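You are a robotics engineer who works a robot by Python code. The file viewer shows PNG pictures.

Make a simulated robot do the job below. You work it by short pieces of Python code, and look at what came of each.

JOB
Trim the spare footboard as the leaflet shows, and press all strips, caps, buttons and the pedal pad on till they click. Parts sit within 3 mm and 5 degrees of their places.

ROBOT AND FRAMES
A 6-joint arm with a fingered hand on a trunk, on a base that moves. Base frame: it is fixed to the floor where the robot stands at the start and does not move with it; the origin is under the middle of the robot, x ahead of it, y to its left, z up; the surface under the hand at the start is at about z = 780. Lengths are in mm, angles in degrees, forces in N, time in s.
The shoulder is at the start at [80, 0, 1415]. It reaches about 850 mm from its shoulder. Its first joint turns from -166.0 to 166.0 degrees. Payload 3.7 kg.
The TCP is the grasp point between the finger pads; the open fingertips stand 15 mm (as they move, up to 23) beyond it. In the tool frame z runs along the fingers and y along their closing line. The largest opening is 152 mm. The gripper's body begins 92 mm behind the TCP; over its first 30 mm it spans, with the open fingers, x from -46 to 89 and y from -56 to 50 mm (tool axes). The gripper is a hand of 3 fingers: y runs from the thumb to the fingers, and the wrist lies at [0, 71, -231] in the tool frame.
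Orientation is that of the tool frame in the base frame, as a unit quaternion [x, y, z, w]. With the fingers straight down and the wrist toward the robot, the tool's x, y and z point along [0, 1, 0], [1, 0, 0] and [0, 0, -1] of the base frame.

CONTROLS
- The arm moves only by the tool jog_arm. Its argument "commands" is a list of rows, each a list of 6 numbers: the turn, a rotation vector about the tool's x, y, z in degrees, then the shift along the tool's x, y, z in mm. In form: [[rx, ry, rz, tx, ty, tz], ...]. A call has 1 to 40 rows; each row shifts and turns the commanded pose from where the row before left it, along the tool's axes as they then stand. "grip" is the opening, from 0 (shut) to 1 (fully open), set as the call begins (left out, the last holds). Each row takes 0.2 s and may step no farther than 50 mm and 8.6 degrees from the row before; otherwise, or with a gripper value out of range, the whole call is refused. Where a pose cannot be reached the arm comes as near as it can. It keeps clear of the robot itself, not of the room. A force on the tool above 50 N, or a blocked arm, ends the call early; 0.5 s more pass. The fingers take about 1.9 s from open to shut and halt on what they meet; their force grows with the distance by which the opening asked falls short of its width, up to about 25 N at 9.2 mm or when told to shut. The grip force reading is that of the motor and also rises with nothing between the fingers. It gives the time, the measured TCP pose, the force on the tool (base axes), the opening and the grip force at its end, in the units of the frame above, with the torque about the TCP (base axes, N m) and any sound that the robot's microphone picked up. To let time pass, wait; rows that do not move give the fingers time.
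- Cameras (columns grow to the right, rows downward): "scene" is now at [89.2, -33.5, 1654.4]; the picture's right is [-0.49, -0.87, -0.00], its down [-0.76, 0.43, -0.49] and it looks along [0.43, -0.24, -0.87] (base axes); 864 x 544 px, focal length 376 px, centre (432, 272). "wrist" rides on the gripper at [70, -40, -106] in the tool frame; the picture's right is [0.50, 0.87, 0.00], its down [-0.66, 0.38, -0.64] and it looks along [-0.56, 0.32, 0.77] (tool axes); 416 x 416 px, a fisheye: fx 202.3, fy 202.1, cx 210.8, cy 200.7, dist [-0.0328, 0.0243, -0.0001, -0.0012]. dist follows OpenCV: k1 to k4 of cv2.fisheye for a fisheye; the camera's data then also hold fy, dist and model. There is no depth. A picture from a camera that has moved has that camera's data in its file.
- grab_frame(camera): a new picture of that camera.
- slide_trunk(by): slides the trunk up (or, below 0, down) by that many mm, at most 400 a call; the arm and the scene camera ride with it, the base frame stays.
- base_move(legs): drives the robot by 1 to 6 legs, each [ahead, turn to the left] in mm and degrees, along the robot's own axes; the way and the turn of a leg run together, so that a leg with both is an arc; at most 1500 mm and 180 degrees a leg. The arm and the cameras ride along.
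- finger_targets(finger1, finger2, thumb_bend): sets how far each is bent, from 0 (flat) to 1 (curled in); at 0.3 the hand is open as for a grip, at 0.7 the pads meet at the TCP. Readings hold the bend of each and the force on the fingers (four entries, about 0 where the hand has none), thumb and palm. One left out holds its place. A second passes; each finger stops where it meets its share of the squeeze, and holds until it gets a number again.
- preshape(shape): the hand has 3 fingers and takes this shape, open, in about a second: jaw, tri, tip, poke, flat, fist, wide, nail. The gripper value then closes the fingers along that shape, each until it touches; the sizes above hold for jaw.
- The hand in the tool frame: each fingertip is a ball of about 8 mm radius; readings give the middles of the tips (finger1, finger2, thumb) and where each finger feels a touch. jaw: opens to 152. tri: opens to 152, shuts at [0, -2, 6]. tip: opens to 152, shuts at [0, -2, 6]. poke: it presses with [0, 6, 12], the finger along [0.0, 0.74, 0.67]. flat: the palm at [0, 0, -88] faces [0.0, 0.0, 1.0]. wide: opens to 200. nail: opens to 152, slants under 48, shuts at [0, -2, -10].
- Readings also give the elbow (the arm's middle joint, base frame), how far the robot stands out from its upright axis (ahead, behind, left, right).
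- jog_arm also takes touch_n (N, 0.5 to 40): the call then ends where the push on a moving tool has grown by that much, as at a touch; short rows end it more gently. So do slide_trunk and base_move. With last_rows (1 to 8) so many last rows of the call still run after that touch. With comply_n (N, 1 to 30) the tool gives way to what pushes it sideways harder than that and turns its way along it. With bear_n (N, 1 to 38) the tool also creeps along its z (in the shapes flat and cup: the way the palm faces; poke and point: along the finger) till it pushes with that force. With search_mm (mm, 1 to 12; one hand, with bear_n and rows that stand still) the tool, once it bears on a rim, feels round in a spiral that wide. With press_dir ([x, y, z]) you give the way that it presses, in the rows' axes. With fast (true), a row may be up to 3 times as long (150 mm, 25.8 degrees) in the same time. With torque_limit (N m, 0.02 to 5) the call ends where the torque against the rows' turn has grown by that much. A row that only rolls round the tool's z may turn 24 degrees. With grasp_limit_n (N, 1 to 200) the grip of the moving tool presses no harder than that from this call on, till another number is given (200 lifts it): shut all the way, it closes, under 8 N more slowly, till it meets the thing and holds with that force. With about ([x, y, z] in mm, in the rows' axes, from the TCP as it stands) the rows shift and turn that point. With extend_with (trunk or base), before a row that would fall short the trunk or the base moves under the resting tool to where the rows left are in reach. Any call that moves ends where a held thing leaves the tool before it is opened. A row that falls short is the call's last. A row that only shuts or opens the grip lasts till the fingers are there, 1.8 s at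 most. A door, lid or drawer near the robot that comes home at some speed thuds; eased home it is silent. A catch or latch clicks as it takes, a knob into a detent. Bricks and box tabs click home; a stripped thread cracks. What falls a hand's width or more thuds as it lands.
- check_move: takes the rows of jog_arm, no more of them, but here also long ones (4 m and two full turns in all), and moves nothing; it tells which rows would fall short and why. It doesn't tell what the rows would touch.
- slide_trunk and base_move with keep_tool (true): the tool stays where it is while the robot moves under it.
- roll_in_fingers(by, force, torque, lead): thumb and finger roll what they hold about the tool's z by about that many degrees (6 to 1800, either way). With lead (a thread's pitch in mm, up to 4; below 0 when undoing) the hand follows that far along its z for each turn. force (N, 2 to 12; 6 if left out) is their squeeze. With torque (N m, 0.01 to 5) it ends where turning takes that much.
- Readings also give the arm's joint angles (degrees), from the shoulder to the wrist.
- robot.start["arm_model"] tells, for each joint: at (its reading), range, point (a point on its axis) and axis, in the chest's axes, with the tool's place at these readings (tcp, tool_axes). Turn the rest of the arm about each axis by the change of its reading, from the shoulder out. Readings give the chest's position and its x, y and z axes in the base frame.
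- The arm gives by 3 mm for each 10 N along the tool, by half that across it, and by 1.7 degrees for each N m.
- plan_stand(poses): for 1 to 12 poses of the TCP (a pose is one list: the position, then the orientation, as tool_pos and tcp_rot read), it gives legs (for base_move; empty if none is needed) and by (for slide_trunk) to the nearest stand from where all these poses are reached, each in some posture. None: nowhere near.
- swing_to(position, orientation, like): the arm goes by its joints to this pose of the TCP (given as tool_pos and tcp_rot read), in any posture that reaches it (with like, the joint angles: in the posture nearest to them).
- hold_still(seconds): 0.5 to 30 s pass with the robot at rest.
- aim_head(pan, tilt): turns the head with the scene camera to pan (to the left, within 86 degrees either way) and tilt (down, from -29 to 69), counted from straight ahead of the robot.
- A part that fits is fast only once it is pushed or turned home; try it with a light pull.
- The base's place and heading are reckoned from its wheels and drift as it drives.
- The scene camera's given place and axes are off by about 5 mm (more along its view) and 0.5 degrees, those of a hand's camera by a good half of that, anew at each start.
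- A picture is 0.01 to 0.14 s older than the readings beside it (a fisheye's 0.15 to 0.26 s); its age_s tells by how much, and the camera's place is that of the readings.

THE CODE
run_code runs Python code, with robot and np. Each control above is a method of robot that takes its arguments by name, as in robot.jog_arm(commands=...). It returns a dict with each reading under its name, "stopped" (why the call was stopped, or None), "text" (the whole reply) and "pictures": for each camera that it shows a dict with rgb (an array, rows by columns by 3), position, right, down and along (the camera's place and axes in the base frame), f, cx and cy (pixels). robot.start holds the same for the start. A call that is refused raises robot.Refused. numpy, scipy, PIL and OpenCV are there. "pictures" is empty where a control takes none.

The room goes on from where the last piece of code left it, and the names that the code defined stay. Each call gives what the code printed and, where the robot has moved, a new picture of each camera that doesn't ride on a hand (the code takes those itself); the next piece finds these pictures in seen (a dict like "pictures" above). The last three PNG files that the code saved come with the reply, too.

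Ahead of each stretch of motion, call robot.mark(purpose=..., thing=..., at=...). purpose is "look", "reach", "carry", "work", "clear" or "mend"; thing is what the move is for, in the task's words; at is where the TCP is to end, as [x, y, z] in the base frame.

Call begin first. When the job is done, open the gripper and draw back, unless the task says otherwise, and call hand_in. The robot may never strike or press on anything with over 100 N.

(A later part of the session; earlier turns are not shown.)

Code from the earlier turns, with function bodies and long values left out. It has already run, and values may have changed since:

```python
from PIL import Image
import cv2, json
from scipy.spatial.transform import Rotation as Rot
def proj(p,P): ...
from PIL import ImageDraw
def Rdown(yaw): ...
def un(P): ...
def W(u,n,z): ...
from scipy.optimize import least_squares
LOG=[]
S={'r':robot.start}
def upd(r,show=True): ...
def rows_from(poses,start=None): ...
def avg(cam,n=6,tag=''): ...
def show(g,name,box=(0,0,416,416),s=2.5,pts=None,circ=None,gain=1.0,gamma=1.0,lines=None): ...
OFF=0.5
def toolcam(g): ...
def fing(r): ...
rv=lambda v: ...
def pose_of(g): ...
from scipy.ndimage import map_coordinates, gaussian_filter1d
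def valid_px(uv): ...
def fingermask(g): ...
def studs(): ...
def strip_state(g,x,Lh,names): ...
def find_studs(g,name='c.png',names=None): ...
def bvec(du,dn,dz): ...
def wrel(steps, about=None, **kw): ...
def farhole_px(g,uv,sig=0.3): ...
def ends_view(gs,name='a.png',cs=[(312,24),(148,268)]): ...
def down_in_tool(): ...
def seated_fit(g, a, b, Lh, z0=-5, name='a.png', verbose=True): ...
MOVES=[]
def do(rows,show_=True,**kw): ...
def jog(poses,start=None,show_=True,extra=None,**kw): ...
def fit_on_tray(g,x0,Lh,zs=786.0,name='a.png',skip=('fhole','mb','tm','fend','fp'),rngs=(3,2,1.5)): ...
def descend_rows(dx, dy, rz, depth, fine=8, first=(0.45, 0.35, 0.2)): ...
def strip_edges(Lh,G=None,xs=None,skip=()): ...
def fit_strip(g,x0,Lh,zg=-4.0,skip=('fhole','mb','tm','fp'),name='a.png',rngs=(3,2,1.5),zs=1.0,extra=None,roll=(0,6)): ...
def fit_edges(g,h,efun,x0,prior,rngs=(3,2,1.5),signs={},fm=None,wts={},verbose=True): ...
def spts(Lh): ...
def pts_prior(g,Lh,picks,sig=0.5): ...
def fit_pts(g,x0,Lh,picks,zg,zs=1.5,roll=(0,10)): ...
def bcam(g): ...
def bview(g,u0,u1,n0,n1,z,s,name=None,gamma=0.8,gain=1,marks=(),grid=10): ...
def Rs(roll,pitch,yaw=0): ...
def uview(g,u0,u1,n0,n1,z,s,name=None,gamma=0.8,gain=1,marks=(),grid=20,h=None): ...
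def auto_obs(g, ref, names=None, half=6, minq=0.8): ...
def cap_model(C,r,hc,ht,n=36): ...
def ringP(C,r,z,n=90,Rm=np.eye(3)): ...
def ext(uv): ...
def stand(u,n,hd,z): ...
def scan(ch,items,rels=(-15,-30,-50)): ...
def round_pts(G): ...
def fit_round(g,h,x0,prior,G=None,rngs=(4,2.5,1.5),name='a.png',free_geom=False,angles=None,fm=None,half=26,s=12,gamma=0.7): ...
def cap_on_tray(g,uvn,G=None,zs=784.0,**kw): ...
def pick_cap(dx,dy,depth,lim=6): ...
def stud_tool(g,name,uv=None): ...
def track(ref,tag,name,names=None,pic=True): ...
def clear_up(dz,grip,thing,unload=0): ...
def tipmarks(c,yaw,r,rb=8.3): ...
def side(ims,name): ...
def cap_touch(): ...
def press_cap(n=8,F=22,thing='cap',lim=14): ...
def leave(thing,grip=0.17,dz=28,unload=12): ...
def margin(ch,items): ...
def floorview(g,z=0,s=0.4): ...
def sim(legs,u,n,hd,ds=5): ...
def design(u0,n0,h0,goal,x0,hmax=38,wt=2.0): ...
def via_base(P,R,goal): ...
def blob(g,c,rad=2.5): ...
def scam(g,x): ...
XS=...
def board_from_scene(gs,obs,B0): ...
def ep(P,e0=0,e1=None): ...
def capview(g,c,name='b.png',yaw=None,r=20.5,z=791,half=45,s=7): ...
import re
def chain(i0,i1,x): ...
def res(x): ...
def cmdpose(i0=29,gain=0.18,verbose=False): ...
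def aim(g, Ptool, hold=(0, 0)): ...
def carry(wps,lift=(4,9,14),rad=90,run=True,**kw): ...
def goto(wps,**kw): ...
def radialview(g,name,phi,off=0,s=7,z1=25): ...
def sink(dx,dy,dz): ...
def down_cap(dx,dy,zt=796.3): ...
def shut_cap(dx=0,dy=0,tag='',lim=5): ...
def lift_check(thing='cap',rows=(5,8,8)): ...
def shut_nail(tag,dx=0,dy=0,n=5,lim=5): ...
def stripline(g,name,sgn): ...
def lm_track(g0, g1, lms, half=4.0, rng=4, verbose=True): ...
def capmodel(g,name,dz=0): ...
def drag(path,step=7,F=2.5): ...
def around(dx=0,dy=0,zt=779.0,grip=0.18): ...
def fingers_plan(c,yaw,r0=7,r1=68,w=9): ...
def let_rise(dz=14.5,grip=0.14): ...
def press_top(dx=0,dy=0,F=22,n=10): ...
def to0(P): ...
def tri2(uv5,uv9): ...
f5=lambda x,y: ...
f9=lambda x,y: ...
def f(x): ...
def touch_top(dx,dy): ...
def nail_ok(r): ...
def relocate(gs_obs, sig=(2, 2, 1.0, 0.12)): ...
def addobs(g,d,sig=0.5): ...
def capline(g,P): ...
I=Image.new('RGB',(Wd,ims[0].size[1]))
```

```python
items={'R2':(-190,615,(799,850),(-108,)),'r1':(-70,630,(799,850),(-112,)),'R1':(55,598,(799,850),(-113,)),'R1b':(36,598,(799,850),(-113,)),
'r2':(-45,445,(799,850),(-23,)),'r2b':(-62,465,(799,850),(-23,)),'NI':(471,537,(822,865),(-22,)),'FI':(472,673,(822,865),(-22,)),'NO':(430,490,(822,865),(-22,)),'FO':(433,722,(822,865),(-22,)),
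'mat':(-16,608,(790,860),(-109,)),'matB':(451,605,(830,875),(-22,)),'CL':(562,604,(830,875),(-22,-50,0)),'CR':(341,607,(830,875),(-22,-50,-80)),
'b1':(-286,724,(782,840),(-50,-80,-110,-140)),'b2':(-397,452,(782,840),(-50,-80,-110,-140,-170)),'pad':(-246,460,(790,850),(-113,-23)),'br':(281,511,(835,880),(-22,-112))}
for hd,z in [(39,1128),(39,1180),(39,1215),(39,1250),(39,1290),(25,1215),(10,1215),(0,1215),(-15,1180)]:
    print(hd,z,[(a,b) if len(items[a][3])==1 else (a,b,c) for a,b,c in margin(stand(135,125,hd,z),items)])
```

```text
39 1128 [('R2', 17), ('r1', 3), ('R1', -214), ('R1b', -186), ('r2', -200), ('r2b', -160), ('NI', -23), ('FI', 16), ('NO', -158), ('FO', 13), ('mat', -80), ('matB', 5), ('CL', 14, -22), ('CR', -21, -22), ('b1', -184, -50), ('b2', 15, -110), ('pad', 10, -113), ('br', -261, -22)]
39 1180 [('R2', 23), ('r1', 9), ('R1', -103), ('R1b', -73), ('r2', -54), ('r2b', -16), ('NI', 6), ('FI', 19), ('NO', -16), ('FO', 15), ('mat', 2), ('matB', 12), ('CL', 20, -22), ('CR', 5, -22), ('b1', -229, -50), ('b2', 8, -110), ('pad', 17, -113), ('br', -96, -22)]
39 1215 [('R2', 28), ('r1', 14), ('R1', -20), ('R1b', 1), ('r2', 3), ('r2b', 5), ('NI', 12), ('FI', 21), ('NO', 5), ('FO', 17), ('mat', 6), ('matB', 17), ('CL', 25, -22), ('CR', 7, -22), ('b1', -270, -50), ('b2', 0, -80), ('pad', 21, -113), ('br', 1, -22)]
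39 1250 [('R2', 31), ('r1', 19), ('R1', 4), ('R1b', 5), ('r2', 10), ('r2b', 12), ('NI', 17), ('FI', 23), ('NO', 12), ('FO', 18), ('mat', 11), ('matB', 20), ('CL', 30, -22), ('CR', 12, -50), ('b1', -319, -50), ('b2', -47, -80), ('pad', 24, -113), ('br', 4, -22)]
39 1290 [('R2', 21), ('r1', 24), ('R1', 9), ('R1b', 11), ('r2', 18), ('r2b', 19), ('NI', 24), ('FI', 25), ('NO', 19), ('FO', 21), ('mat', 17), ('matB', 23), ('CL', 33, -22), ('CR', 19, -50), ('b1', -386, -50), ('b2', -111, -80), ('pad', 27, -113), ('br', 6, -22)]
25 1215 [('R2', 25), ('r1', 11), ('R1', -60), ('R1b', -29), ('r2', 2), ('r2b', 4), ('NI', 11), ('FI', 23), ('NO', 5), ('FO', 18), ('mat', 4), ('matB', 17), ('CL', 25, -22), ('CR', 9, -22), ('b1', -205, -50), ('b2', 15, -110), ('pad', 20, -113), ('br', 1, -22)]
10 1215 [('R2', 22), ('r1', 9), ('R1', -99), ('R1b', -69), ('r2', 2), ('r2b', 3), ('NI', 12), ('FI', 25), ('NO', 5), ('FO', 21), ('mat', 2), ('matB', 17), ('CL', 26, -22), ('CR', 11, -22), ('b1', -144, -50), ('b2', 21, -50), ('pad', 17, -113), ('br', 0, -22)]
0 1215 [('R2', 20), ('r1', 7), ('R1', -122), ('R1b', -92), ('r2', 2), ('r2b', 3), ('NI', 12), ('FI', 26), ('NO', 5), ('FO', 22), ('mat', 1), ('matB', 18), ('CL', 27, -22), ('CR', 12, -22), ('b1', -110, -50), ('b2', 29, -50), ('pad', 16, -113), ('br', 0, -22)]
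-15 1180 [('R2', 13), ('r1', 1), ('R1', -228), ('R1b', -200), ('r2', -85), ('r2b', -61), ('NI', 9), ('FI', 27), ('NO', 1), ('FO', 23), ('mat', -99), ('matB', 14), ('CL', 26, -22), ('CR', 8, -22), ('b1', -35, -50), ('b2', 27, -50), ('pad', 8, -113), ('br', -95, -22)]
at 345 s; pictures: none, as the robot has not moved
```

```python
for l in LOG:
    if l['time']<132 and l.get('touch') and l['grip_force']>1: print(l['time'],l['shape'],un(l['tool_pos']).round(0),l['tool_pos'][2],'w',l['gripper_width'],'gf',l['grip_force'],'tips',l['fingertips'],'touch',l['touch'],l['finger forces'])
for t in (4,):
    items2={'FIl':(575,673,(832,850),(-22,0,-40)),'NIl':(575,537,(832,850),(-22,0,-40)),'FOl':(500,722,(832,850),(-22,-50)),'NOr':(360,490,(832,850),(-22,-50,-82)),'NIr':(360,538,(832,850),(-22,-50,-82))}
    for z in (1250,1270,1290): print(z,margin(stand(135,125,39,z),items2))
```

```text
20.9 nail [-145.  594.] 781.5 w 23.3 gf 8.2 tips [[13.0, 7.0, -10.7], [-15.2, 9.1, -12.3], [-0.4, -24.6, -9.8]] touch [[11.1, 0.9, -5.3], [-12.6, 1.0, -7.6], [-0.3, -18.0, -9.3]] [7.3, 2.9, 0.1, 0.0, 10.8, 0.1]
22.6 nail [-145.  593.] 834.3 w 22.5 gf 8.0 tips [[12.4, 6.6, -10.5], [-14.3, 8.2, -12.4], [-0.4, -24.6, -9.8]] touch [[10.8, 0.4, -5.4], [-11.9, 1.2, -4.3], [0.2, -18.1, -7.5]] [7.6, 2.7, 0.1, 0.0, 10.1, 0.0]
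26.9 nail [422. 569.] 876.9 w 22.2 gf 8.1 tips [[12.4, 6.6, -10.5], [-15.2, 8.7, -12.1], [-0.4, -24.6, -9.8]] touch [[10.6, 0.4, -6.6], [-12.0, 2.4, -3.9], [1.6, -18.0, -7.2]] [6.5, 2.2, 0.1, 0.1, 8.6, 0.0]
28.8 nail [448. 670.] 858.0 w 22.2 gf 8.2 tips [[12.4, 6.6, -10.5], [-15.2, 8.7, -12.1], [-0.4, -24.6, -9.8]] touch [[11.0, 0.1, -6.5], [-12.7, 2.1, -4.8], [1.7, -17.8, -6.9]] [6.4, 2.0, 0.0, 0.0, 8.4, 0.1]
29.8 nail [449. 674.] 844.5 w 22.3 gf 8.4 tips [[12.4, 6.6, -10.5], [-14.8, 9.2, -12.0], [-0.4, -24.6, -9.8]] touch [[11.5, -1.2, -6.9], [-12.4, 1.7, -4.7], [2.7, -18.4, -7.5]] [6.4, 2.2, 0.1, 0.2, 8.5, 0.1]
31.7 nail [450. 675.] 832.9 w 22.3 gf 7.7 tips [[12.4, 6.6, -10.5], [-14.8, 9.2, -12.0], [-0.4, -24.6, -9.8]] touch [[11.6, 0.0, -6.1], [-13.1, 2.3, -4.4], [2.0, -17.6, -7.9]] [5.6, 3.0, 0.0, 0.0, 8.5, 0.0]
33.2 nail [448. 673.] 828.0 w 22.4 gf 7.8 tips [[12.4, 6.6, -10.5], [-15.2, 9.0, -10.5], [-0.4, -24.6, -9.8]] touch [[11.7, 0.3, -6.6], [-13.4, 2.2, -5.6], [2.2, -18.2, -7.4]] [6.2, 2.3, 0.1, 0.0, 8.4, 0.0]
34.9 nail [446. 672.] 812.4 w 22.3 gf 8.5 tips [[12.4, 6.6, -10.5], [-15.5, 8.2, -11.5], [-0.4, -24.6, -9.8]] touch [[11.3, 0.1, -4.4], [-14.2, 1.6, -5.9], [2.6, -18.0, -6.2]] [6.5, 3.5, 0.0, 0.1, 8.8, 0.0]
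36.4 nail [446. 673.] 810.5 w 22.4 gf 7.9 tips [[12.4, 6.6, -10.5], [-16.2, 9.7, -12.1], [-0.4, -24.6, -9.8]] touch [[10.7, -0.4, -4.5], [-13.2, 2.2, -6.4], [2.2, -18.0, -5.7]] [8.6, 3.8, 0.0, 0.1, 9.5, 0.0]
38.1 nail [446. 673.] 810.6 w 22.4 gf 8.0 tips [[12.4, 6.6, -10.5], [-15.0, 9.4, -11.7], [-0.4, -24.6, -9.8]] touch [[10.5, 0.7, -5.2], [-13.9, 2.2, -6.5], [2.1, -18.0, -6.1]] [12.6, 2.8, 0.1, 0.0, 9.6, 0.0]
39.4 nail [446. 672.] 810.1 w 21.8 gf 7.8 tips [[12.4, 6.6, -10.5], [-15.0, 9.4, -11.7], [-0.4, -24.6, -9.8]] touch [[9.6, -0.4, -4.4], [-15.3, 2.2, -5.4], [2.3, -17.5, -4.3]] [10.0, 3.6, 0.0, 0.0, 10.3, 0.1]
45.4 nail [466. 682.] 810.4 w 0.1 gf 8.5 tips [[6.3, 4.2, -11.2], [-5.7, 3.0, -10.5], [0.1, -7.1, -10.8]] touch [[4.2, 5.2, -5.7], None, [0.3, -4.5, -7.0]] [37.3, 0.0, 0.0, 0.0, 20.7, 0.1]
46.8 nail [467. 682.] 810.1 w 0.9 gf 8.0 tips [[6.3, 4.2, -11.2], [-6.0, 4.0, -12.0], [0.1, -7.1, -10.8]] touch [None, None, [-1.3, -4.1, -7.2]] [0.1, 0.1, 0.0, 0.0, 25.2, 0.0]
58.2 tip [-328.  606.] 799.8 w 24.8 gf 9.9 tips [[13.8, 7.8, 3.8], [-12.9, 6.9, 5.7], [0.5, -24.8, 6.1]] touch [[13.9, 0.7, 6.9], [-12.8, 0.1, 7.8], [-0.9, -18.1, 7.0]] [1.2, 5.6, 0.1, 0.0, 6.6, 0.1]
59.7 tip [-327.  606.] 839.4 w 22.5 gf 9.7 tips [[10.3, 6.1, 1.8], [-8.1, 4.8, 4.3], [-0.5, -23.7, 6.9]] touch [[8.9, -0.1, 11.3], [-8.3, -0.8, 12.6], [-0.8, -19.4, 6.8]] [4.9, 7.9, 0.1, 0.0, 12.4, 0.0]
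60.7 tip [-327.  606.] 839.4 w 22.2 gf 10.5 tips [[10.3, 6.1, 1.8], [-8.1, 4.8, 4.3], [-0.5, -23.7, 6.9]] touch [[9.1, 0.2, 11.2], [-7.4, -1.4, 13.0], [-0.2, -18.3, 6.6]] [5.0, 7.8, 0.0, 0.1, 12.4, 0.0]
66.2 tip [469. 532.] 847.1 w 21.9 gf 10.2 tips [[10.3, 6.1, 1.8], [-7.5, 3.3, 5.1], [-0.5, -23.7, 6.9]] touch [[9.0, -0.5, 10.9], [-8.4, -0.4, 12.9], [0.1, -18.7, 6.5]] [5.2, 6.5, 0.0, 0.1, 11.4, 0.1]
68.1 tip [468. 535.] 835.1 w 22.4 gf 10.3 tips [[10.3, 6.1, 1.8], [-8.2, 6.1, 4.7], [-0.5, -23.7, 6.9]] touch [[9.0, -0.1, 10.6], [-8.3, -1.7, 12.3], [-0.4, -19.3, 7.3]] [5.3, 6.4, 0.0, 0.0, 11.5, 0.0]
70.4 tip [466. 535.] 822.4 w 22.2 gf 10.0 tips [[10.3, 6.1, 1.8], [-8.2, 6.1, 4.7], [-0.5, -23.7, 6.9]] touch [[10.4, -0.3, 11.1], [-8.8, -1.6, 12.4], [0.1, -19.4, 7.0]] [5.7, 6.2, 0.0, 0.0, 11.5, 0.1]
79.9 tip [-278.  554.] 799.6 w 24.7 gf 5.1 tips [[13.9, 8.2, 6.8], [-19.9, 10.9, 5.1], [-0.6, -24.6, 7.0]] touch [[12.5, 3.5, 11.7], None, [-0.1, -17.4, 8.1]] [4.6, 0.1, 0.0, 0.0, 2.2, 0.1]
81.2 tip [-278.  555.] 841.1 w 23.4 gf 6.8 tips [[9.8, 6.0, 5.4], [-12.3, 6.5, 2.9], [0.1, -23.5, 5.4]] touch [[10.0, 1.3, 12.8], [-11.8, 1.9, 11.3], [-0.1, -16.3, 7.7]] [6.2, 3.2, 0.0, 0.0, 8.9, 0.1]
86.3 tip [422. 724.] 851.0 w 22.1 gf 6.6 tips [[9.8, 6.0, 5.4], [-12.3, 7.2, 4.2], [0.1, -23.5, 5.4]] touch [[10.2, 0.7, 14.1], [-11.6, 0.8, 12.5], [-0.5, -16.8, 8.0]] [5.1, 3.4, 0.1, 0.1, 8.1, 0.1]
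87.6 tip [426. 723.] 839.6 w 22.2 gf 7.3 tips [[9.8, 6.0, 5.4], [-12.3, 6.5, 2.7], [0.1, -23.5, 5.4]] touch [[10.1, -0.4, 14.2], [-12.9, 1.1, 12.7], [-0.6, -16.1, 8.2]] [5.2, 3.5, 0.1, 0.0, 8.3, 0.0]
88.7 tip [423. 722.] 834.1 w 21.9 gf 6.9 tips [[9.8, 6.0, 5.4], [-12.3, 6.5, 2.7], [0.1, -23.5, 5.4]] touch [[10.2, 0.4, 13.7], [-12.6, 0.8, 12.1], [0.3, -17.1, 7.7]] [4.9, 3.8, 0.0, 0.0, 8.3, 0.1]
90.9 tip [421. 720.] 822.5 w 21.9 gf 6.9 tips [[8.4, 5.2, 5.1], [-11.5, 6.6, 3.1], [-0.5, -23.1, 6.6]] touch [[10.1, -0.2, 13.8], [-10.7, 0.7, 11.2], [-0.3, -17.7, 8.3]] [6.6, 3.9, 0.0, 0.2, 9.9, 0.0]
102.9 tip [-388.  591.] 800.8 w 24.5 gf 7.2 tips [[12.7, 7.2, 3.1], [-11.9, 7.1, 4.9], [-0.4, -22.7, 6.0]] touch [[13.0, 2.0, 6.7], [-12.0, 0.9, 6.5], [0.1, -17.9, 6.9]] [2.3, 5.6, 0.1, 0.0, 7.5, 0.0]
104.4 tip [-388.  589.] 840.3 w 23.6 gf 6.8 tips [[11.8, 7.8, 2.6], [-9.4, 6.0, 3.9], [-0.4, -22.7, 6.0]] touch [[11.5, 1.3, 11.5], [-10.1, 0.0, 12.5], [0.0, -17.7, 6.9]] [2.6, 5.1, 0.1, 0.0, 7.5, 0.0]
110.2 tip [426. 486.] 848.2 w 24.3 gf 6.9 tips [[11.8, 7.8, 2.6], [-9.4, 6.0, 3.9], [-0.4, -22.7, 6.0]] touch [[11.6, 0.5, 11.5], [-10.6, 0.0, 13.2], [0.6, -18.5, 7.0]] [3.4, 3.8, 0.0, 0.1, 7.0, 0.0]
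111.5 tip [426. 489.] 835.3 w 23.8 gf 6.8 tips [[11.8, 7.8, 2.6], [-9.9, 6.6, 4.7], [-0.4, -22.7, 6.0]] touch [[12.0, 0.4, 11.4], [-10.1, 0.0, 12.6], [0.0, -17.3, 7.2]] [3.2, 3.9, 0.1, 0.0, 6.8, 0.0]
112.9 tip [427. 487.] 831.1 w 24.4 gf 7.2 tips [[11.8, 7.8, 2.6], [-9.3, 6.5, 4.6], [-0.4, -22.7, 6.0]] touch [[12.0, 0.6, 12.6], [-10.3, -0.1, 12.5], [-0.8, -18.8, 6.6]] [5.2, 4.7, 0.0, 0.0, 8.2, 0.0]
115.4 tip [425. 488.] 823.3 w 24.1 gf 7.1 tips [[11.8, 7.8, 2.6], [-9.3, 6.5, 4.6], [-0.4, -22.7, 6.0]] touch [[11.9, 1.9, 11.7], [-8.8, -0.5, 13.1], [0.2, -16.9, 7.2]] [2.9, 5.9, 0.0, 0.0, 8.2, 0.0]
125.1 tip [-84. 491.] 801.1 w 14.3 gf 5.6 tips [[13.6, 7.1, 5.3], [-13.2, 6.6, 6.0], [-0.4, -15.2, 6.0]] touch [[7.8, 5.5, 7.2], [-8.5, 4.6, 7.7], [-0.9, -8.6, 7.0]] [5.1, 5.6, 0.0, 0.1, 5.3, 0.0]
126.4 tip [-84. 492.] 832.4 w 14.3 gf 5.4 tips [[13.6, 7.1, 5.3], [-13.2, 6.6, 6.0], [-0.4, -15.2, 6.0]] touch [[8.1, 5.5, 8.6], [-8.4, 3.9, 7.9], [0.2, -8.8, 7.7]] [4.9, 5.1, 0.0, 0.0, 5.1, 0.0]
130.5 tip [526. 497.] 850.5 w 13.9 gf 6.0 tips [[13.6, 7.1, 5.3], [-13.2, 6.6, 6.0], [-0.4, -15.2, 6.0]] touch [[8.3, 4.4, 7.9], [-8.6, 4.0, 8.4], [0.2, -8.8, 8.0]] [4.2, 4.8, 0.1, 0.0, 4.7, 0.1]
131.5 tip [525. 496.] 838.6 w 13.2 gf 6.3 tips [[13.6, 7.1, 5.3], [-13.2, 6.6, 6.0], [0.2, -13.6, 5.6]] touch [[8.1, 5.2, 7.5], [-8.8, 3.5, 8.0], [0.0, -8.9, 8.3]] [3.9, 4.4, 0.0, 0.1, 4.5, 0.0]
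1250 [('FIl', 12, 0), ('NIl', 25, -22), ('FOl', 13, -22), ('NOr', 14, -22), ('NIr', 14, -22)]
1270 [('FIl', 12, 0), ('NIl', 28, -22), ('FOl', 7, -22), ('NOr', 18, -22), ('NIr', 16, -22)]
1290 [('FIl', 3, 0), ('NIl', 32, -22), ('FOl', -9, -22), ('NOr', 20, -22), ('NIr', 17, -22)]
at 345 s; pictures: none, as the robot has not moved
```

```python
robot.mark(purpose='clear',thing='cap',at=[857,303,942])
r=upd(robot.slide_trunk(by=140)); print(r['chest position'])
gs=avg('scene',8,'s11'); g=avg('wrist',5,'w131')
show(g,'a.png',s=2.3,gamma=0.8,lines=[capmodel(g,'FIL'),capmodel(g,'FOL')])
h=scam(gs,XS)
uview(gs,-440,90,420,790,793,2.6,'b.png',h=h,gamma=0.7)
```

```text
t 346.8 pos [856.4, 301.2, 940.5] un [610.4 672. ] yaw -20.62 z [-0.0016 -0.0011 -1.    ] F [-0.5, 0.5, -0.3] T [-0.02, -0.03, -0.02] w 0.1 gf 11.7 stop None {}
[163.0, 71.9, 1266.4]
at 347 s; pictures: scene, a.png, b.png
```

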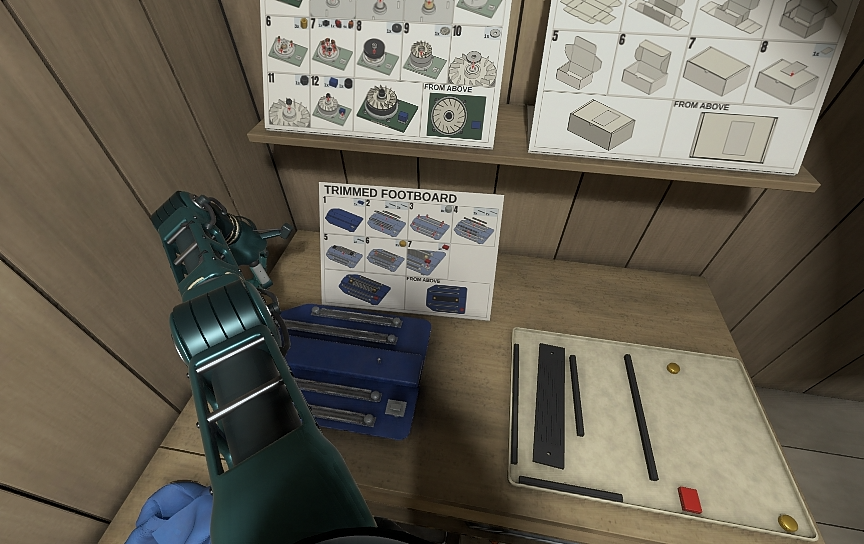

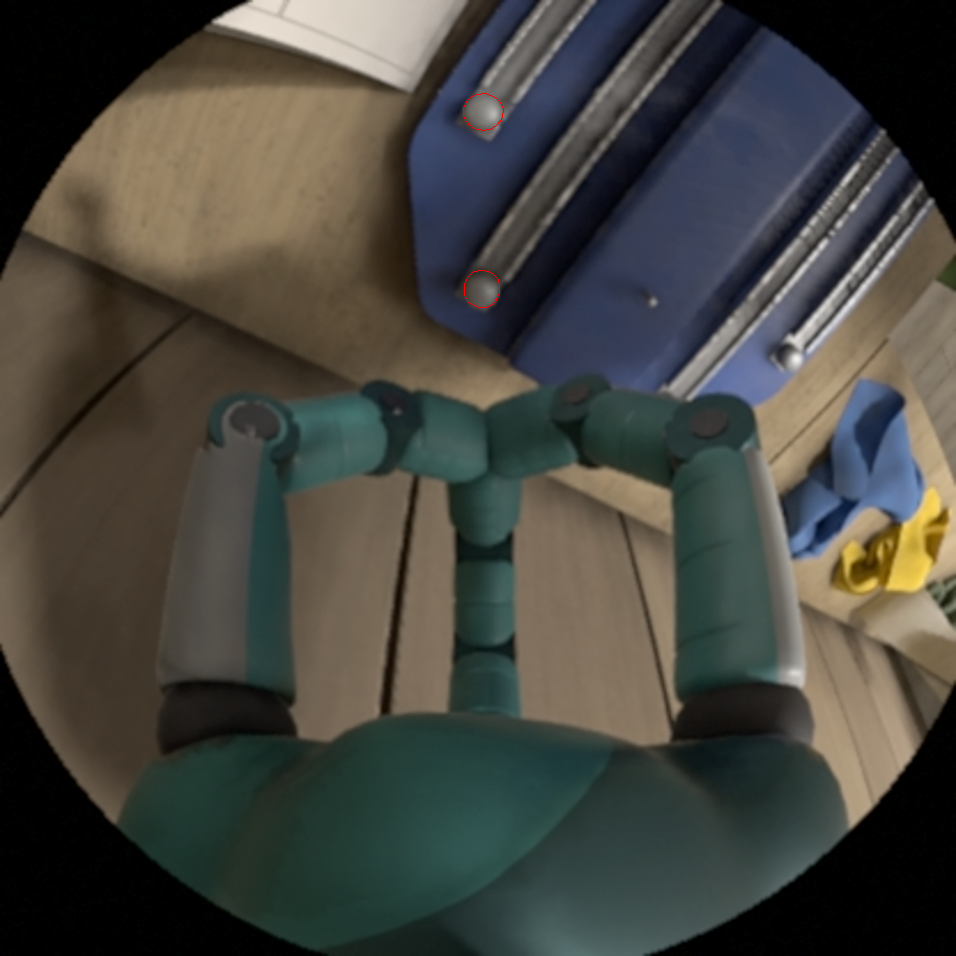

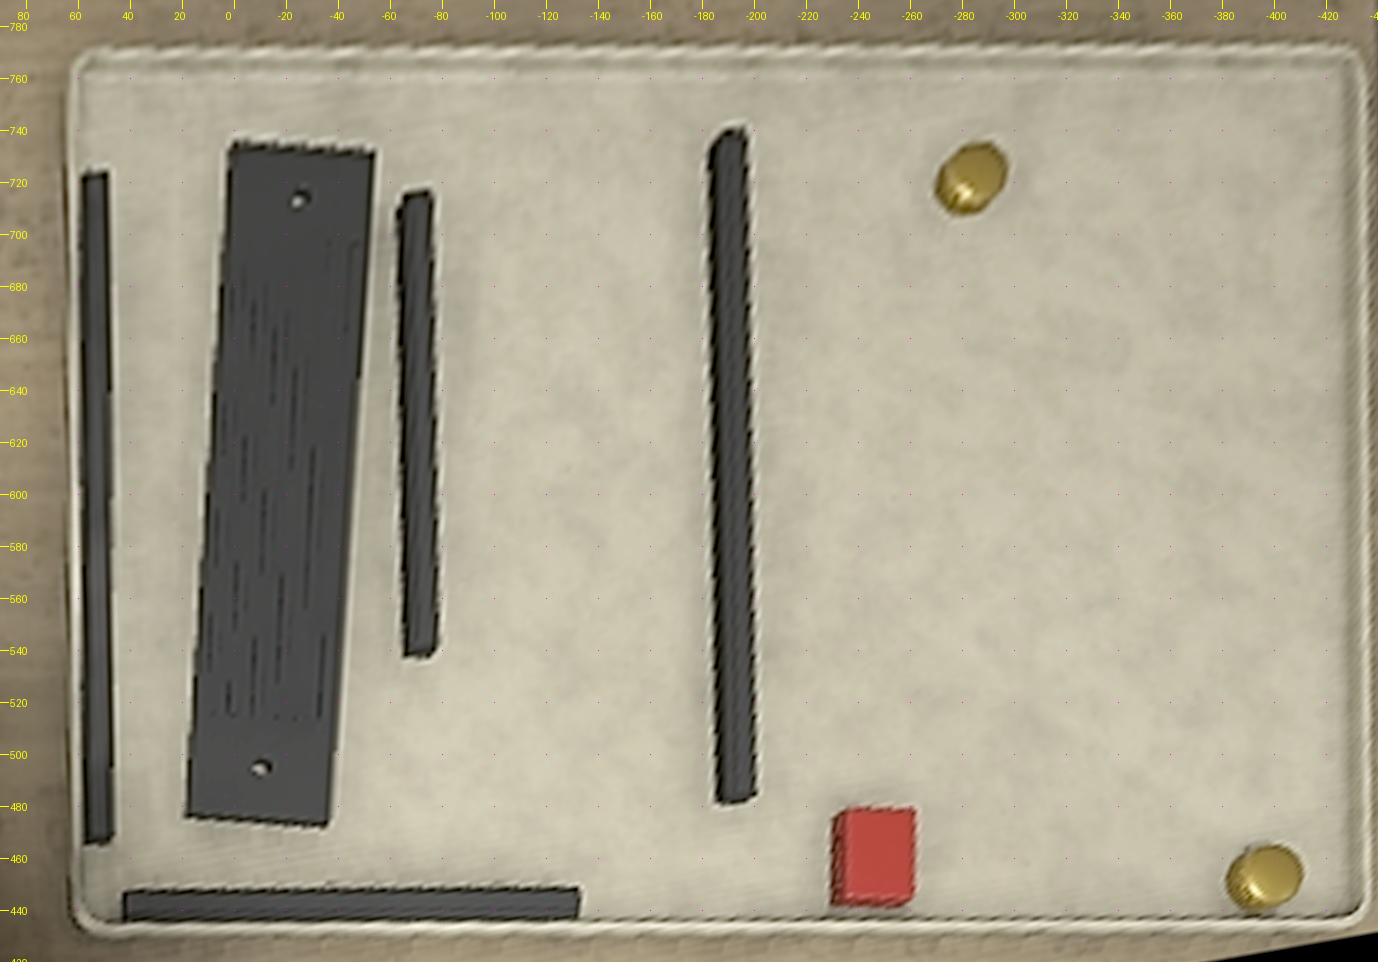

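```python
RUB=dict(w=11.7,h1=8.9,h=12.0,wt=6.2)
def prism(L,G=None):
    G=G or RUB; w,h1,h,wt=G['w']/2,G['h1'],G['h'],G['wt']/2
    pr=np.array([(-w,0),(w,0),(w,-h1),(wt,-h),(-wt,-h),(-w,-h1)]); n=len(pr)
    V=np.array([(sx*L/2,y,z) for sx in (-1,1) for y,z in pr])
    F=[list(range(n)),list(range(n,2*n))]+[[i,(i+1)%n,n+(i+1)%n,n+i] for i in range(n)]
    return V,F
def sil_edges(V,F,cam):
    c=V.mean(0); face={}; E={}
    for fi,f in enumerate(F):
        nrm=np.cross(V[f[1]]-V[f[0]],V[f[2]]-V[f[1]]); nrm*=np.sign(nrm@(V[f].mean(0)-c)); face[fi]=nrm@(cam-V[f[0]])>0
        for a,b in zip(f,f[1:]+f[:1]): E.setdefault((min(a,b),max(a,b)),[]).append(fi)
    return [e for e,fs in E.items() if face[fs[0]]!=face[fs[1]]]
def RT6(x): return Rot.from_euler('xyz',x[3:6],degrees=True).as_matrix(),np.asarray(x[:3],float)
def outline(h,x,VF,step=2.0):
    V,F=VF; R,t=RT6(x); cam=R.T@(np.asarray(h['position'])-t); out=[]
    for a,b in sil_edges(V,F,cam):
        n=max(2,int(np.linalg.norm(V[a]-V[b])/step)+1); out.append(proj(h,np.linspace(V[a],V[b],n)@R.T+t))
    return out
def fit_poly(g,h,x0,vf,prior,rngs=(4,2.5,1.5),sign=1,fm=None,name='a.png',box=(0,0,416,416),s=2.3,sel=None,gamma=0.7,chan=None,ming=3.0,verbose=True):
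    # vf(x)->(V,F); silhouette fit; sign=+1: brighter outside, 0: either
    x=np.array(x0,float); fm=fingermask(g) if fm is None else fm
    im=g['rgb'].astype(np.float32); im=im.mean(2) if chan is None else im@np.array(chan,np.float32)
    if chan is None: im=np.sqrt(im)*12
    im=cv2.GaussianBlur(im,(0,0),0.5)
    for rg in rngs:
        V,F=vf(x); R,t=RT6(x); cam=R.T@(np.asarray(h['position'])-t); M=[]
        for a,b in sil_edges(V,F,cam):
            Ln=np.linalg.norm(V[a]-V[b]); long_=Ln>30
            ts=np.arange(3,Ln-2,3.0)/Ln if long_ else (np.linspace(0.25,0.75,max(2,int(Ln/1.6))) )
            for tt in ts:
                Pm=V[a]+tt*(V[b]-V[a]); P=R@Pm+t; uv=proj(h,P); d=proj(h,P+R@(V[b]-V[a])/Ln*0.5)-uv
                if np.linalg.norm(d)<0.05 or not valid_px(uv) or fm[int(uv[1]),int(uv[0])]: continue
                if sel is not None and not sel(Pm,uv): continue
                d/=np.linalg.norm(d); nv=np.array([d[1],-d[0]])
                ctr=V.mean(0).copy(); ctr[0]=np.clip(Pm[0],V[:,0].min()+10,V[:,0].max()-10)
                if nv@(uv-proj(h,R@ctr+t))<0: nv=-nv
                ss=np.arange(-rg-1,rg+1.01,0.25); pts=uv+ss[:,None]*nv
                if not valid_px(pts).all(): continue
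                pf=map_coordinates(im,[pts[:,1],pts[:,0]],order=1); gr=(pf[4:]-pf[:-4]); sm=ss[2:-2]
                sc=gr*sign if sign else np.abs(gr); k=sc[2:-2].argmax()+2
                if sc[k]<ming or k==2 or k==len(sc)-3: continue
                w_=np.clip(sc[k-2:k+3]-0.6*sc[k],0,None); M.append((a,b,tt,uv+nv*(sm[k-2:k+3]@w_/w_.sum()),nv,0.5 if long_ else 1.0))
        A_=np.array([m[0] for m in M]); B_=np.array([m[1] for m in M]); T_=np.array([m[2] for m in M])[:,None]; Q=np.array([m[3] for m in M]); N=np.array([m[4] for m in M]); Wt=np.array([m[5] for m in M])
        def res(x):
            V,F=vf(x); R,t=RT6(x); return ((proj(h,(V[A_]+T_*(V[B_]-V[A_]))@R.T+t)-Q)*N).sum(1)
        def f(x):
            z=res(x)/0.4; return np.r_[np.sign(z)*np.sqrt(np.log1p(z*z))*Wt,np.ravel(prior(x))]
        x=least_squares(f,x).x
    rr=res(x)
    if verbose: print('fit',x.round(2),'n',len(M),'(ends %d)'%(Wt==1).sum(),'med %.2f mad %.2f'%(np.median(rr),np.median(np.abs(rr))))
    if name:
        I=show(g,None,box=box,s=s,gamma=gamma,lines=outline(h,x,vf(x))); d=ImageDraw.Draw(I)
        for q in Q: u,v=(q[0]+OFF-box[0])*s,(q[1]+OFF-box[1])*s; d.ellipse([u-1,v-1,u+1,v+1],fill=(0,255,0))
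        I.save(name)
    return x
def yaw_of(R): return np.degrees(np.arctan2(-R[1,1],-R[0,1]))
def in_tool(g,Pw,yaw):
    p,R=pose_of(g); return np.r_[R.T@(Pw-p),Rot.from_matrix(R.T@Rdown(yaw)).as_euler('xyz',degrees=True)]
def to_world(g,x):
    p,R=pose_of(g); Rm,t=RT6(x); return p+R@t,R@Rm
def lying(g,x,zs=784.0,sz=0.5,sa=0.1):
    P,Rw=to_world(g,x); return np.r_[(P[2]-zs)/sz,np.degrees(Rw[2,:2])/sa]
yw=-112.07; C=W(-192.5,611.5,784); Rg=Rdown(yw); T=C+Rg[:,1]*4.1; T[2]=816
robot.mark(purpose='reach',thing='long rubber strip',at=[float(T[0].round()),float(T[1].round()),785])
r=goto([(W(200,650,885),Rdown(-66)),(W(-165,615,845),Rdown(-110)),(T,Rg)],rad=120,grip=0.205)
g=avg('wrist',6,'w132')
x=fit_poly(g,toolcam(g),np.r_[in_tool(g,C,yw),257],lambda x:prism(x[6]),lambda x:np.r_[lying(g,x),(x[6]-257)/1])
P,Rw=to_world(g,x); print(un(P),P[2],yaw_of(Rw))
```

```text
max err 0.0 J6min -100 J7 -141..-124 J4min 37 elbow zmin 978 (n 369)
[[589, 671, 938], [555, 669, 933], [515, 667, 928], [476, 665, 922], [436, 663, 917], [397, 661, 912], [357, 658, 906], [318, 656, 901], [278, 654, 896], [239, 652, 891], [199, 649, 886], [159, 646, 881], [120, 642, 876], [80, 639, 872], [41, 635, 868], [1, 631, 863], [-38, 627, 859], [-78, 623, 854], [-117, 620, 849], [-156, 616, 840], [-180, 613, 827], [-188, 611, 816]]
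t 351.8 pos [493.9, -408.7, 818.9] un [-184.6  613.9] yaw -111.79 z [ 0.0117  0.0079 -0.9999] F [-0.9, 0.5, 0.7] T [0.02, 0.0, -0.03] w 29.9 gf 0.0 stop None {"joints allow a turn about the tool's z of": [40.0, -40.0]}
   tips [[21.2, 11.4, -9.7], [-19.6, 12.6, -10.0], [-0.2, -24.2, -9.5]] ff [0.0, 0.0, 0.0, 0.1, 0.0, 0.0] bend [0.67, 0.68, 0.53]
fit [  1.57  -6.63  34.91   0.73   0.45   0.44 257.31] n 152 (ends 24) med 0.00 mad 0.20
[-190.7766859   612.76729199] 784.1112373057712 -112.23641572764497
at 352 s; pictures: scene, a.png
```

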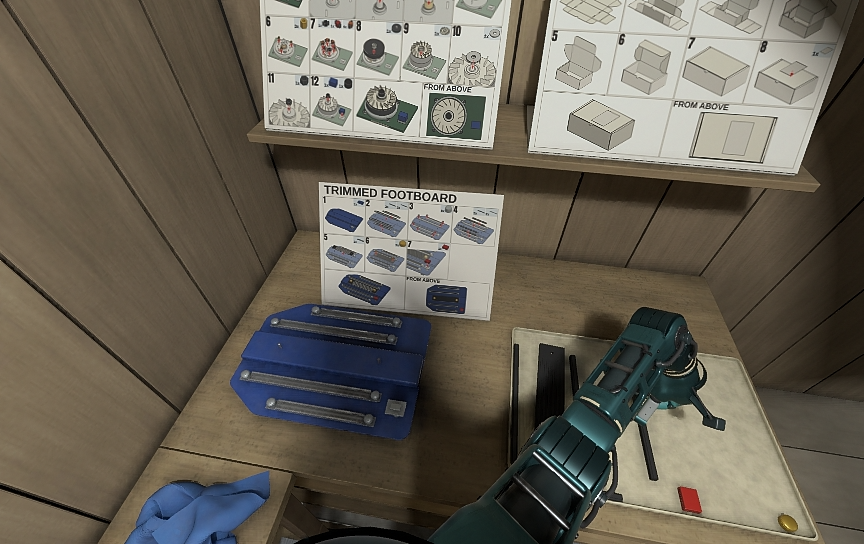

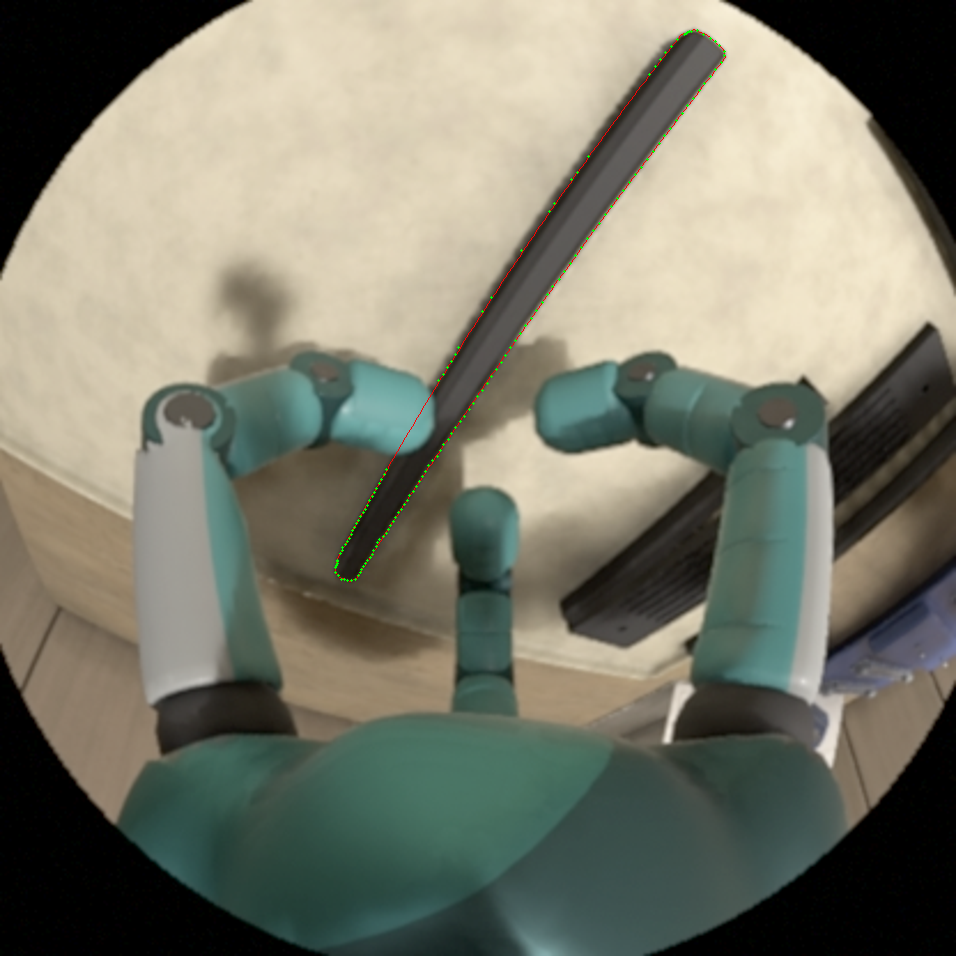

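```python
pc,Rc=cmdpose(); print(un(pc),pc[2],Rc[:,2],yaw_of(Rc))
import dis
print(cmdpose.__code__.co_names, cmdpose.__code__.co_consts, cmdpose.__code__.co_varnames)
for m in MOVES[-8:]:
    a=m['after']; Ra=Rot.from_quat(a['tcp_rot']).as_matrix(); print(a['time'],a['tool_pos'],Ra[:,2].round(4),round(yaw_of(Ra),2),np.round(m['rows'][0],2))
```

```text
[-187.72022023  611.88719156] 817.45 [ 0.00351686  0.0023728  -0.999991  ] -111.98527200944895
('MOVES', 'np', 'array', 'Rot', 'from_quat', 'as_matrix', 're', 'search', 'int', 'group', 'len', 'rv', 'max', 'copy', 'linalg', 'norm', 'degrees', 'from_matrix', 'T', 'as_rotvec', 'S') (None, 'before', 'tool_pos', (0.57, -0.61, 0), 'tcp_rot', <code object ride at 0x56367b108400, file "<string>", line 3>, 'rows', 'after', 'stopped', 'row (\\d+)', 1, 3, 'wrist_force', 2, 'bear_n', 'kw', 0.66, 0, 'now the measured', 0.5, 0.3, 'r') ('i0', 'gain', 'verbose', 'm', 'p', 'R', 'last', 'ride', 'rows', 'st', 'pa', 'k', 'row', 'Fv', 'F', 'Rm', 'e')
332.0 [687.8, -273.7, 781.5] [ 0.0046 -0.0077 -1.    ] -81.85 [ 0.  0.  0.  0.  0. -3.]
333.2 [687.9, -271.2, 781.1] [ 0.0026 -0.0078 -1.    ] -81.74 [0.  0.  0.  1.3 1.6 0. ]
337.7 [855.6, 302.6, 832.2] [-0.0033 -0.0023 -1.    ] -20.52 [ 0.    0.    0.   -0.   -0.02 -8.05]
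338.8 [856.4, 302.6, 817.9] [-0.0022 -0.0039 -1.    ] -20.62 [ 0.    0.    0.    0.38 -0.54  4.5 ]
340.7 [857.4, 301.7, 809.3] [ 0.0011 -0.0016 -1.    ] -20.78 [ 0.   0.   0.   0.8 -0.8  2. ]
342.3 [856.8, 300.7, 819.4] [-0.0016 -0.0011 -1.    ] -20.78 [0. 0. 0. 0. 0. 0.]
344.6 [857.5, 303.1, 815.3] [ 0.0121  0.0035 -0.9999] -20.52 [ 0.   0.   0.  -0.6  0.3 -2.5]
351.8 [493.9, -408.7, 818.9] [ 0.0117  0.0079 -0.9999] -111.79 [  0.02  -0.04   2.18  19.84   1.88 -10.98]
at 352 s; pictures: none, as the robot has not moved
```

```python
pc,Rc=cmdpose(); T=P+Rw[:,1]*4.1; d=Rc.T@(T-pc); print(d)
r=sink(d[0]*0.6,d[1]*0.4,pc[2]-785.0)
g=avg('wrist',5,'w133')
x=fit_poly(g,toolcam(g),np.r_[in_tool(g,P,yaw_of(Rw)),257.3],lambda x:prism(x[6]),lambda x:np.r_[lying(g,x),(x[6]-257.3)/0.5])
```

```text
[-0.77165518  0.91301532 33.34418758]
t 352.9 pos [494.4, -406.2, 788.8] un [-182.1  613.4] yaw -111.79 z [ 0.0117  0.0079 -0.9999] F [0.5, -0.3, -0.6] T [0.01, 0.0, -0.01] w 29.9 gf 0.1 stop None {"joints allow a turn about the tool's z of": [30.0, -40.0]}
fit [ -0.36  -7.88   4.15   0.65   0.47   0.49 257.3 ] n 151 (ends 12) med -0.11 mad 0.21
at 353 s; pictures: scene, a.png
```

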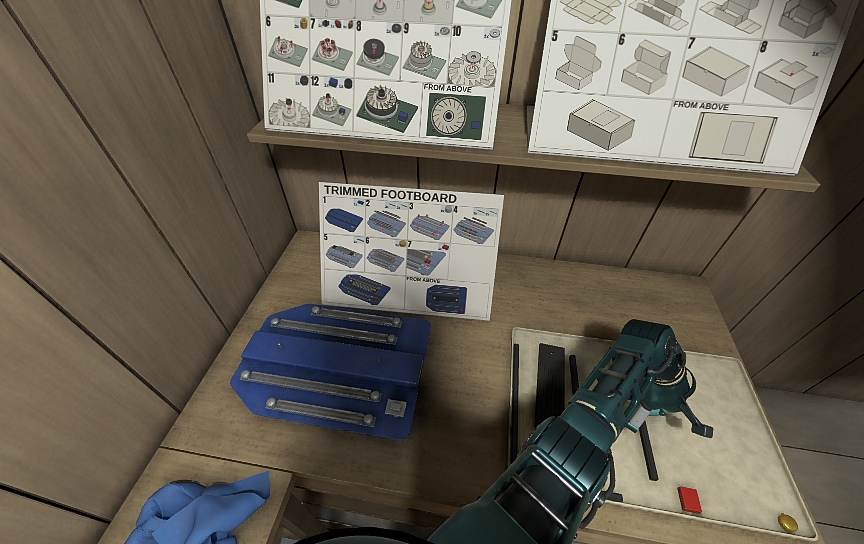

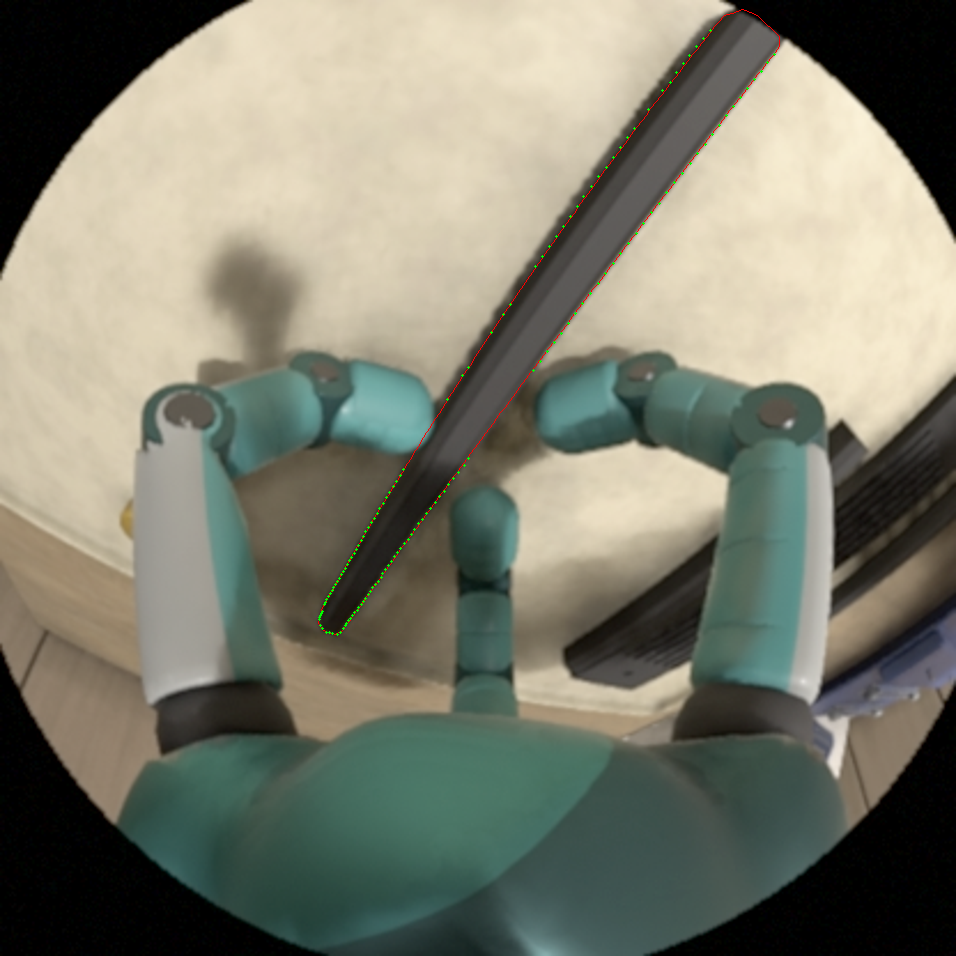

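```python
KF=dict(i0=len(MOVES)-2)
def cmdpose(i0=None,gain=None,verbose=False):
    # commanded pose: rows carried forward, blended with the readings (running mean, then a fixed gain)
    i0=KF['i0'] if i0 is None else i0
    a=MOVES[i0]['after']; p=np.array(a['tool_pos'],float); R=Rot.from_quat(a['tcp_rot']).as_matrix(); k=1
    for m in MOVES[i0+1:]:
        a=m['after']; pa=np.array(a['tool_pos'],float); Ra=Rot.from_quat(a['tcp_rot']).as_matrix(); rows=m['rows']; ab=np.array(m['kw'].get('about',[0,0,0]),float)
        st=a['stopped']; part=None
        if st:
            mm=re.search(r'row (\d+)',st)
            if mm: part=int(mm.group(1))
        for j,row in enumerate(rows):
            if part is not None and j>=part: break
            R2=R@rv(np.array(row[:3])); p=p+R@ab+R@np.array(row[3:])-R2@ab; R=R2
        Fv=np.array(a.get('mean force',a['wrist_force']),float) if False else np.array(a['wrist_force'],float); F=np.linalg.norm(Fv)
        if 'bear_n' in m['kw'] or st: p[2]=pa[2]-0.66*max(Fv[2],0)
        if st and 'now the measured' in st: p,R,k=pa,Ra,1; continue
        if F>5: continue
        k+=1; gk=max(1/k,0.22)*(0.4 if F>1.8 else 1)
        e=pa-p-np.array([0.33,0.33,0.66])*Fv*(F>1.8); p=p+gk*e; R=rv(gk*np.degrees(Rot.from_matrix(Ra@R.T).as_rotvec()))@R
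        if verbose: print(a['time'],e.round(1),np.degrees(Rot.from_matrix(Ra@R.T).as_rotvec()).round(2))
    return p,R
import re
pc,Rc=cmdpose(verbose=True); print(un(pc),pc[2],Rc[:,2])
P,Rw=to_world(g,x); print(un(P),P[2],yaw_of(Rw))
Rg=Rdown(yaw_of(Rw)); T=P+Rg[:,1]*4.1+Rg[:,0]*10; T[2]=785.1
row=np.array(rows_from([(T,Rg)],start=(pc,Rc))[0]); print(row)
r=do([row*0.6,row*0.4])
print(un(T))
```

```text
352.9 [-0.4  2.1  2.3] [0. 0. 0.]
[-182.99344007  614.00942796] 787.6305960179293 [ 0.01170889  0.00792925 -0.99990001]
[-190.37151366  614.43077868] 784.4245135110912 -112.22337786914683
[ 0.6726137   0.45177849  0.43500465  9.70619541 -3.23786855  2.41596293]
t 353.7 pos [485.1, -408.5, 784.9] un [-187.9  605.7] yaw -112.26 z [ 0.0027  0.0035 -1.    ] F [-0.1, 0.1, -0.1] T [0.0, -0.02, -0.01] w 29.9 gf 0.0 stop None {"joints allow a turn about the tool's z of": [30.0, -40.0]}
[-186.38462922  604.38514518]
at 354 s; pictures: scene
```

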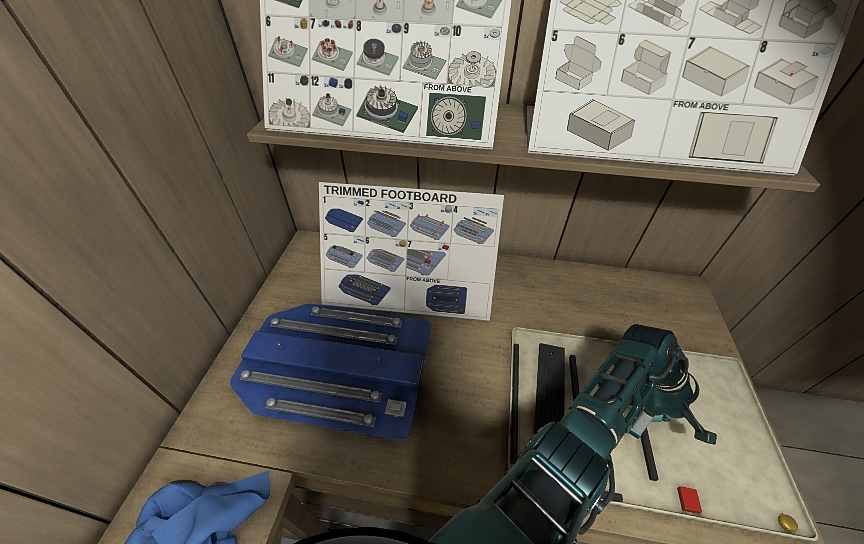

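```python
r=do([[0]*6],grip=0,grasp_limit_n=7); fing(r)
g=avg('wrist',5,'w134')
x=fit_poly(g,toolcam(g),np.r_[in_tool(g,P,yaw_of(Rw)),257.3],lambda x:prism(x[6]),lambda x:np.r_[(lying(g,x)*[0.5,0.02,0.2]),(x[6]-257.3)/0.5])
P1,Rw1=to_world(g,x); print(un(P1),P1[2],yaw_of(Rw1),Rw1[2])
```

```text
t 354.8 pos [485.3, -408.5, 784.6] un [-187.8  605.9] yaw -112.26 z [ 4.e-04  2.e-03 -1.e+00] F [0.0, 0.7, -0.3] T [-0.01, 0.0, 0.01] w 17.7 gf 7.3 stop None {'mean force': [-0.02, 0.36, 0.09], 'touch': [[12.8, 1.8, -6.7], [-11.4, 0.6, -7.4], [-0.5, -11.1, -9.9]], "joints allow a turn about the tool's z of": [30.0, -40.0]}
   tips [[13.9, 8.3, -10.7], [-13.3, 7.8, -10.7], [0.8, -16.7, -10.4]] ff [2.6, 2.7, 0.0, 0.0, 5.6, 0.1] bend [0.72, 0.72, 0.57]
fit [-8.1600e+00 -5.5200e+00  3.5000e-01  1.2000e-01  2.4000e-01  5.4000e-01
  2.5737e+02] n 160 (ends 24) med 0.04 mad 0.18
[-193.21054213  613.79863611] 784.2139829608559 -112.74205202648358 [ 3.90767008e-03  2.62621586e-04 -9.99992331e-01]
at 355 s; pictures: scene, a.png
```

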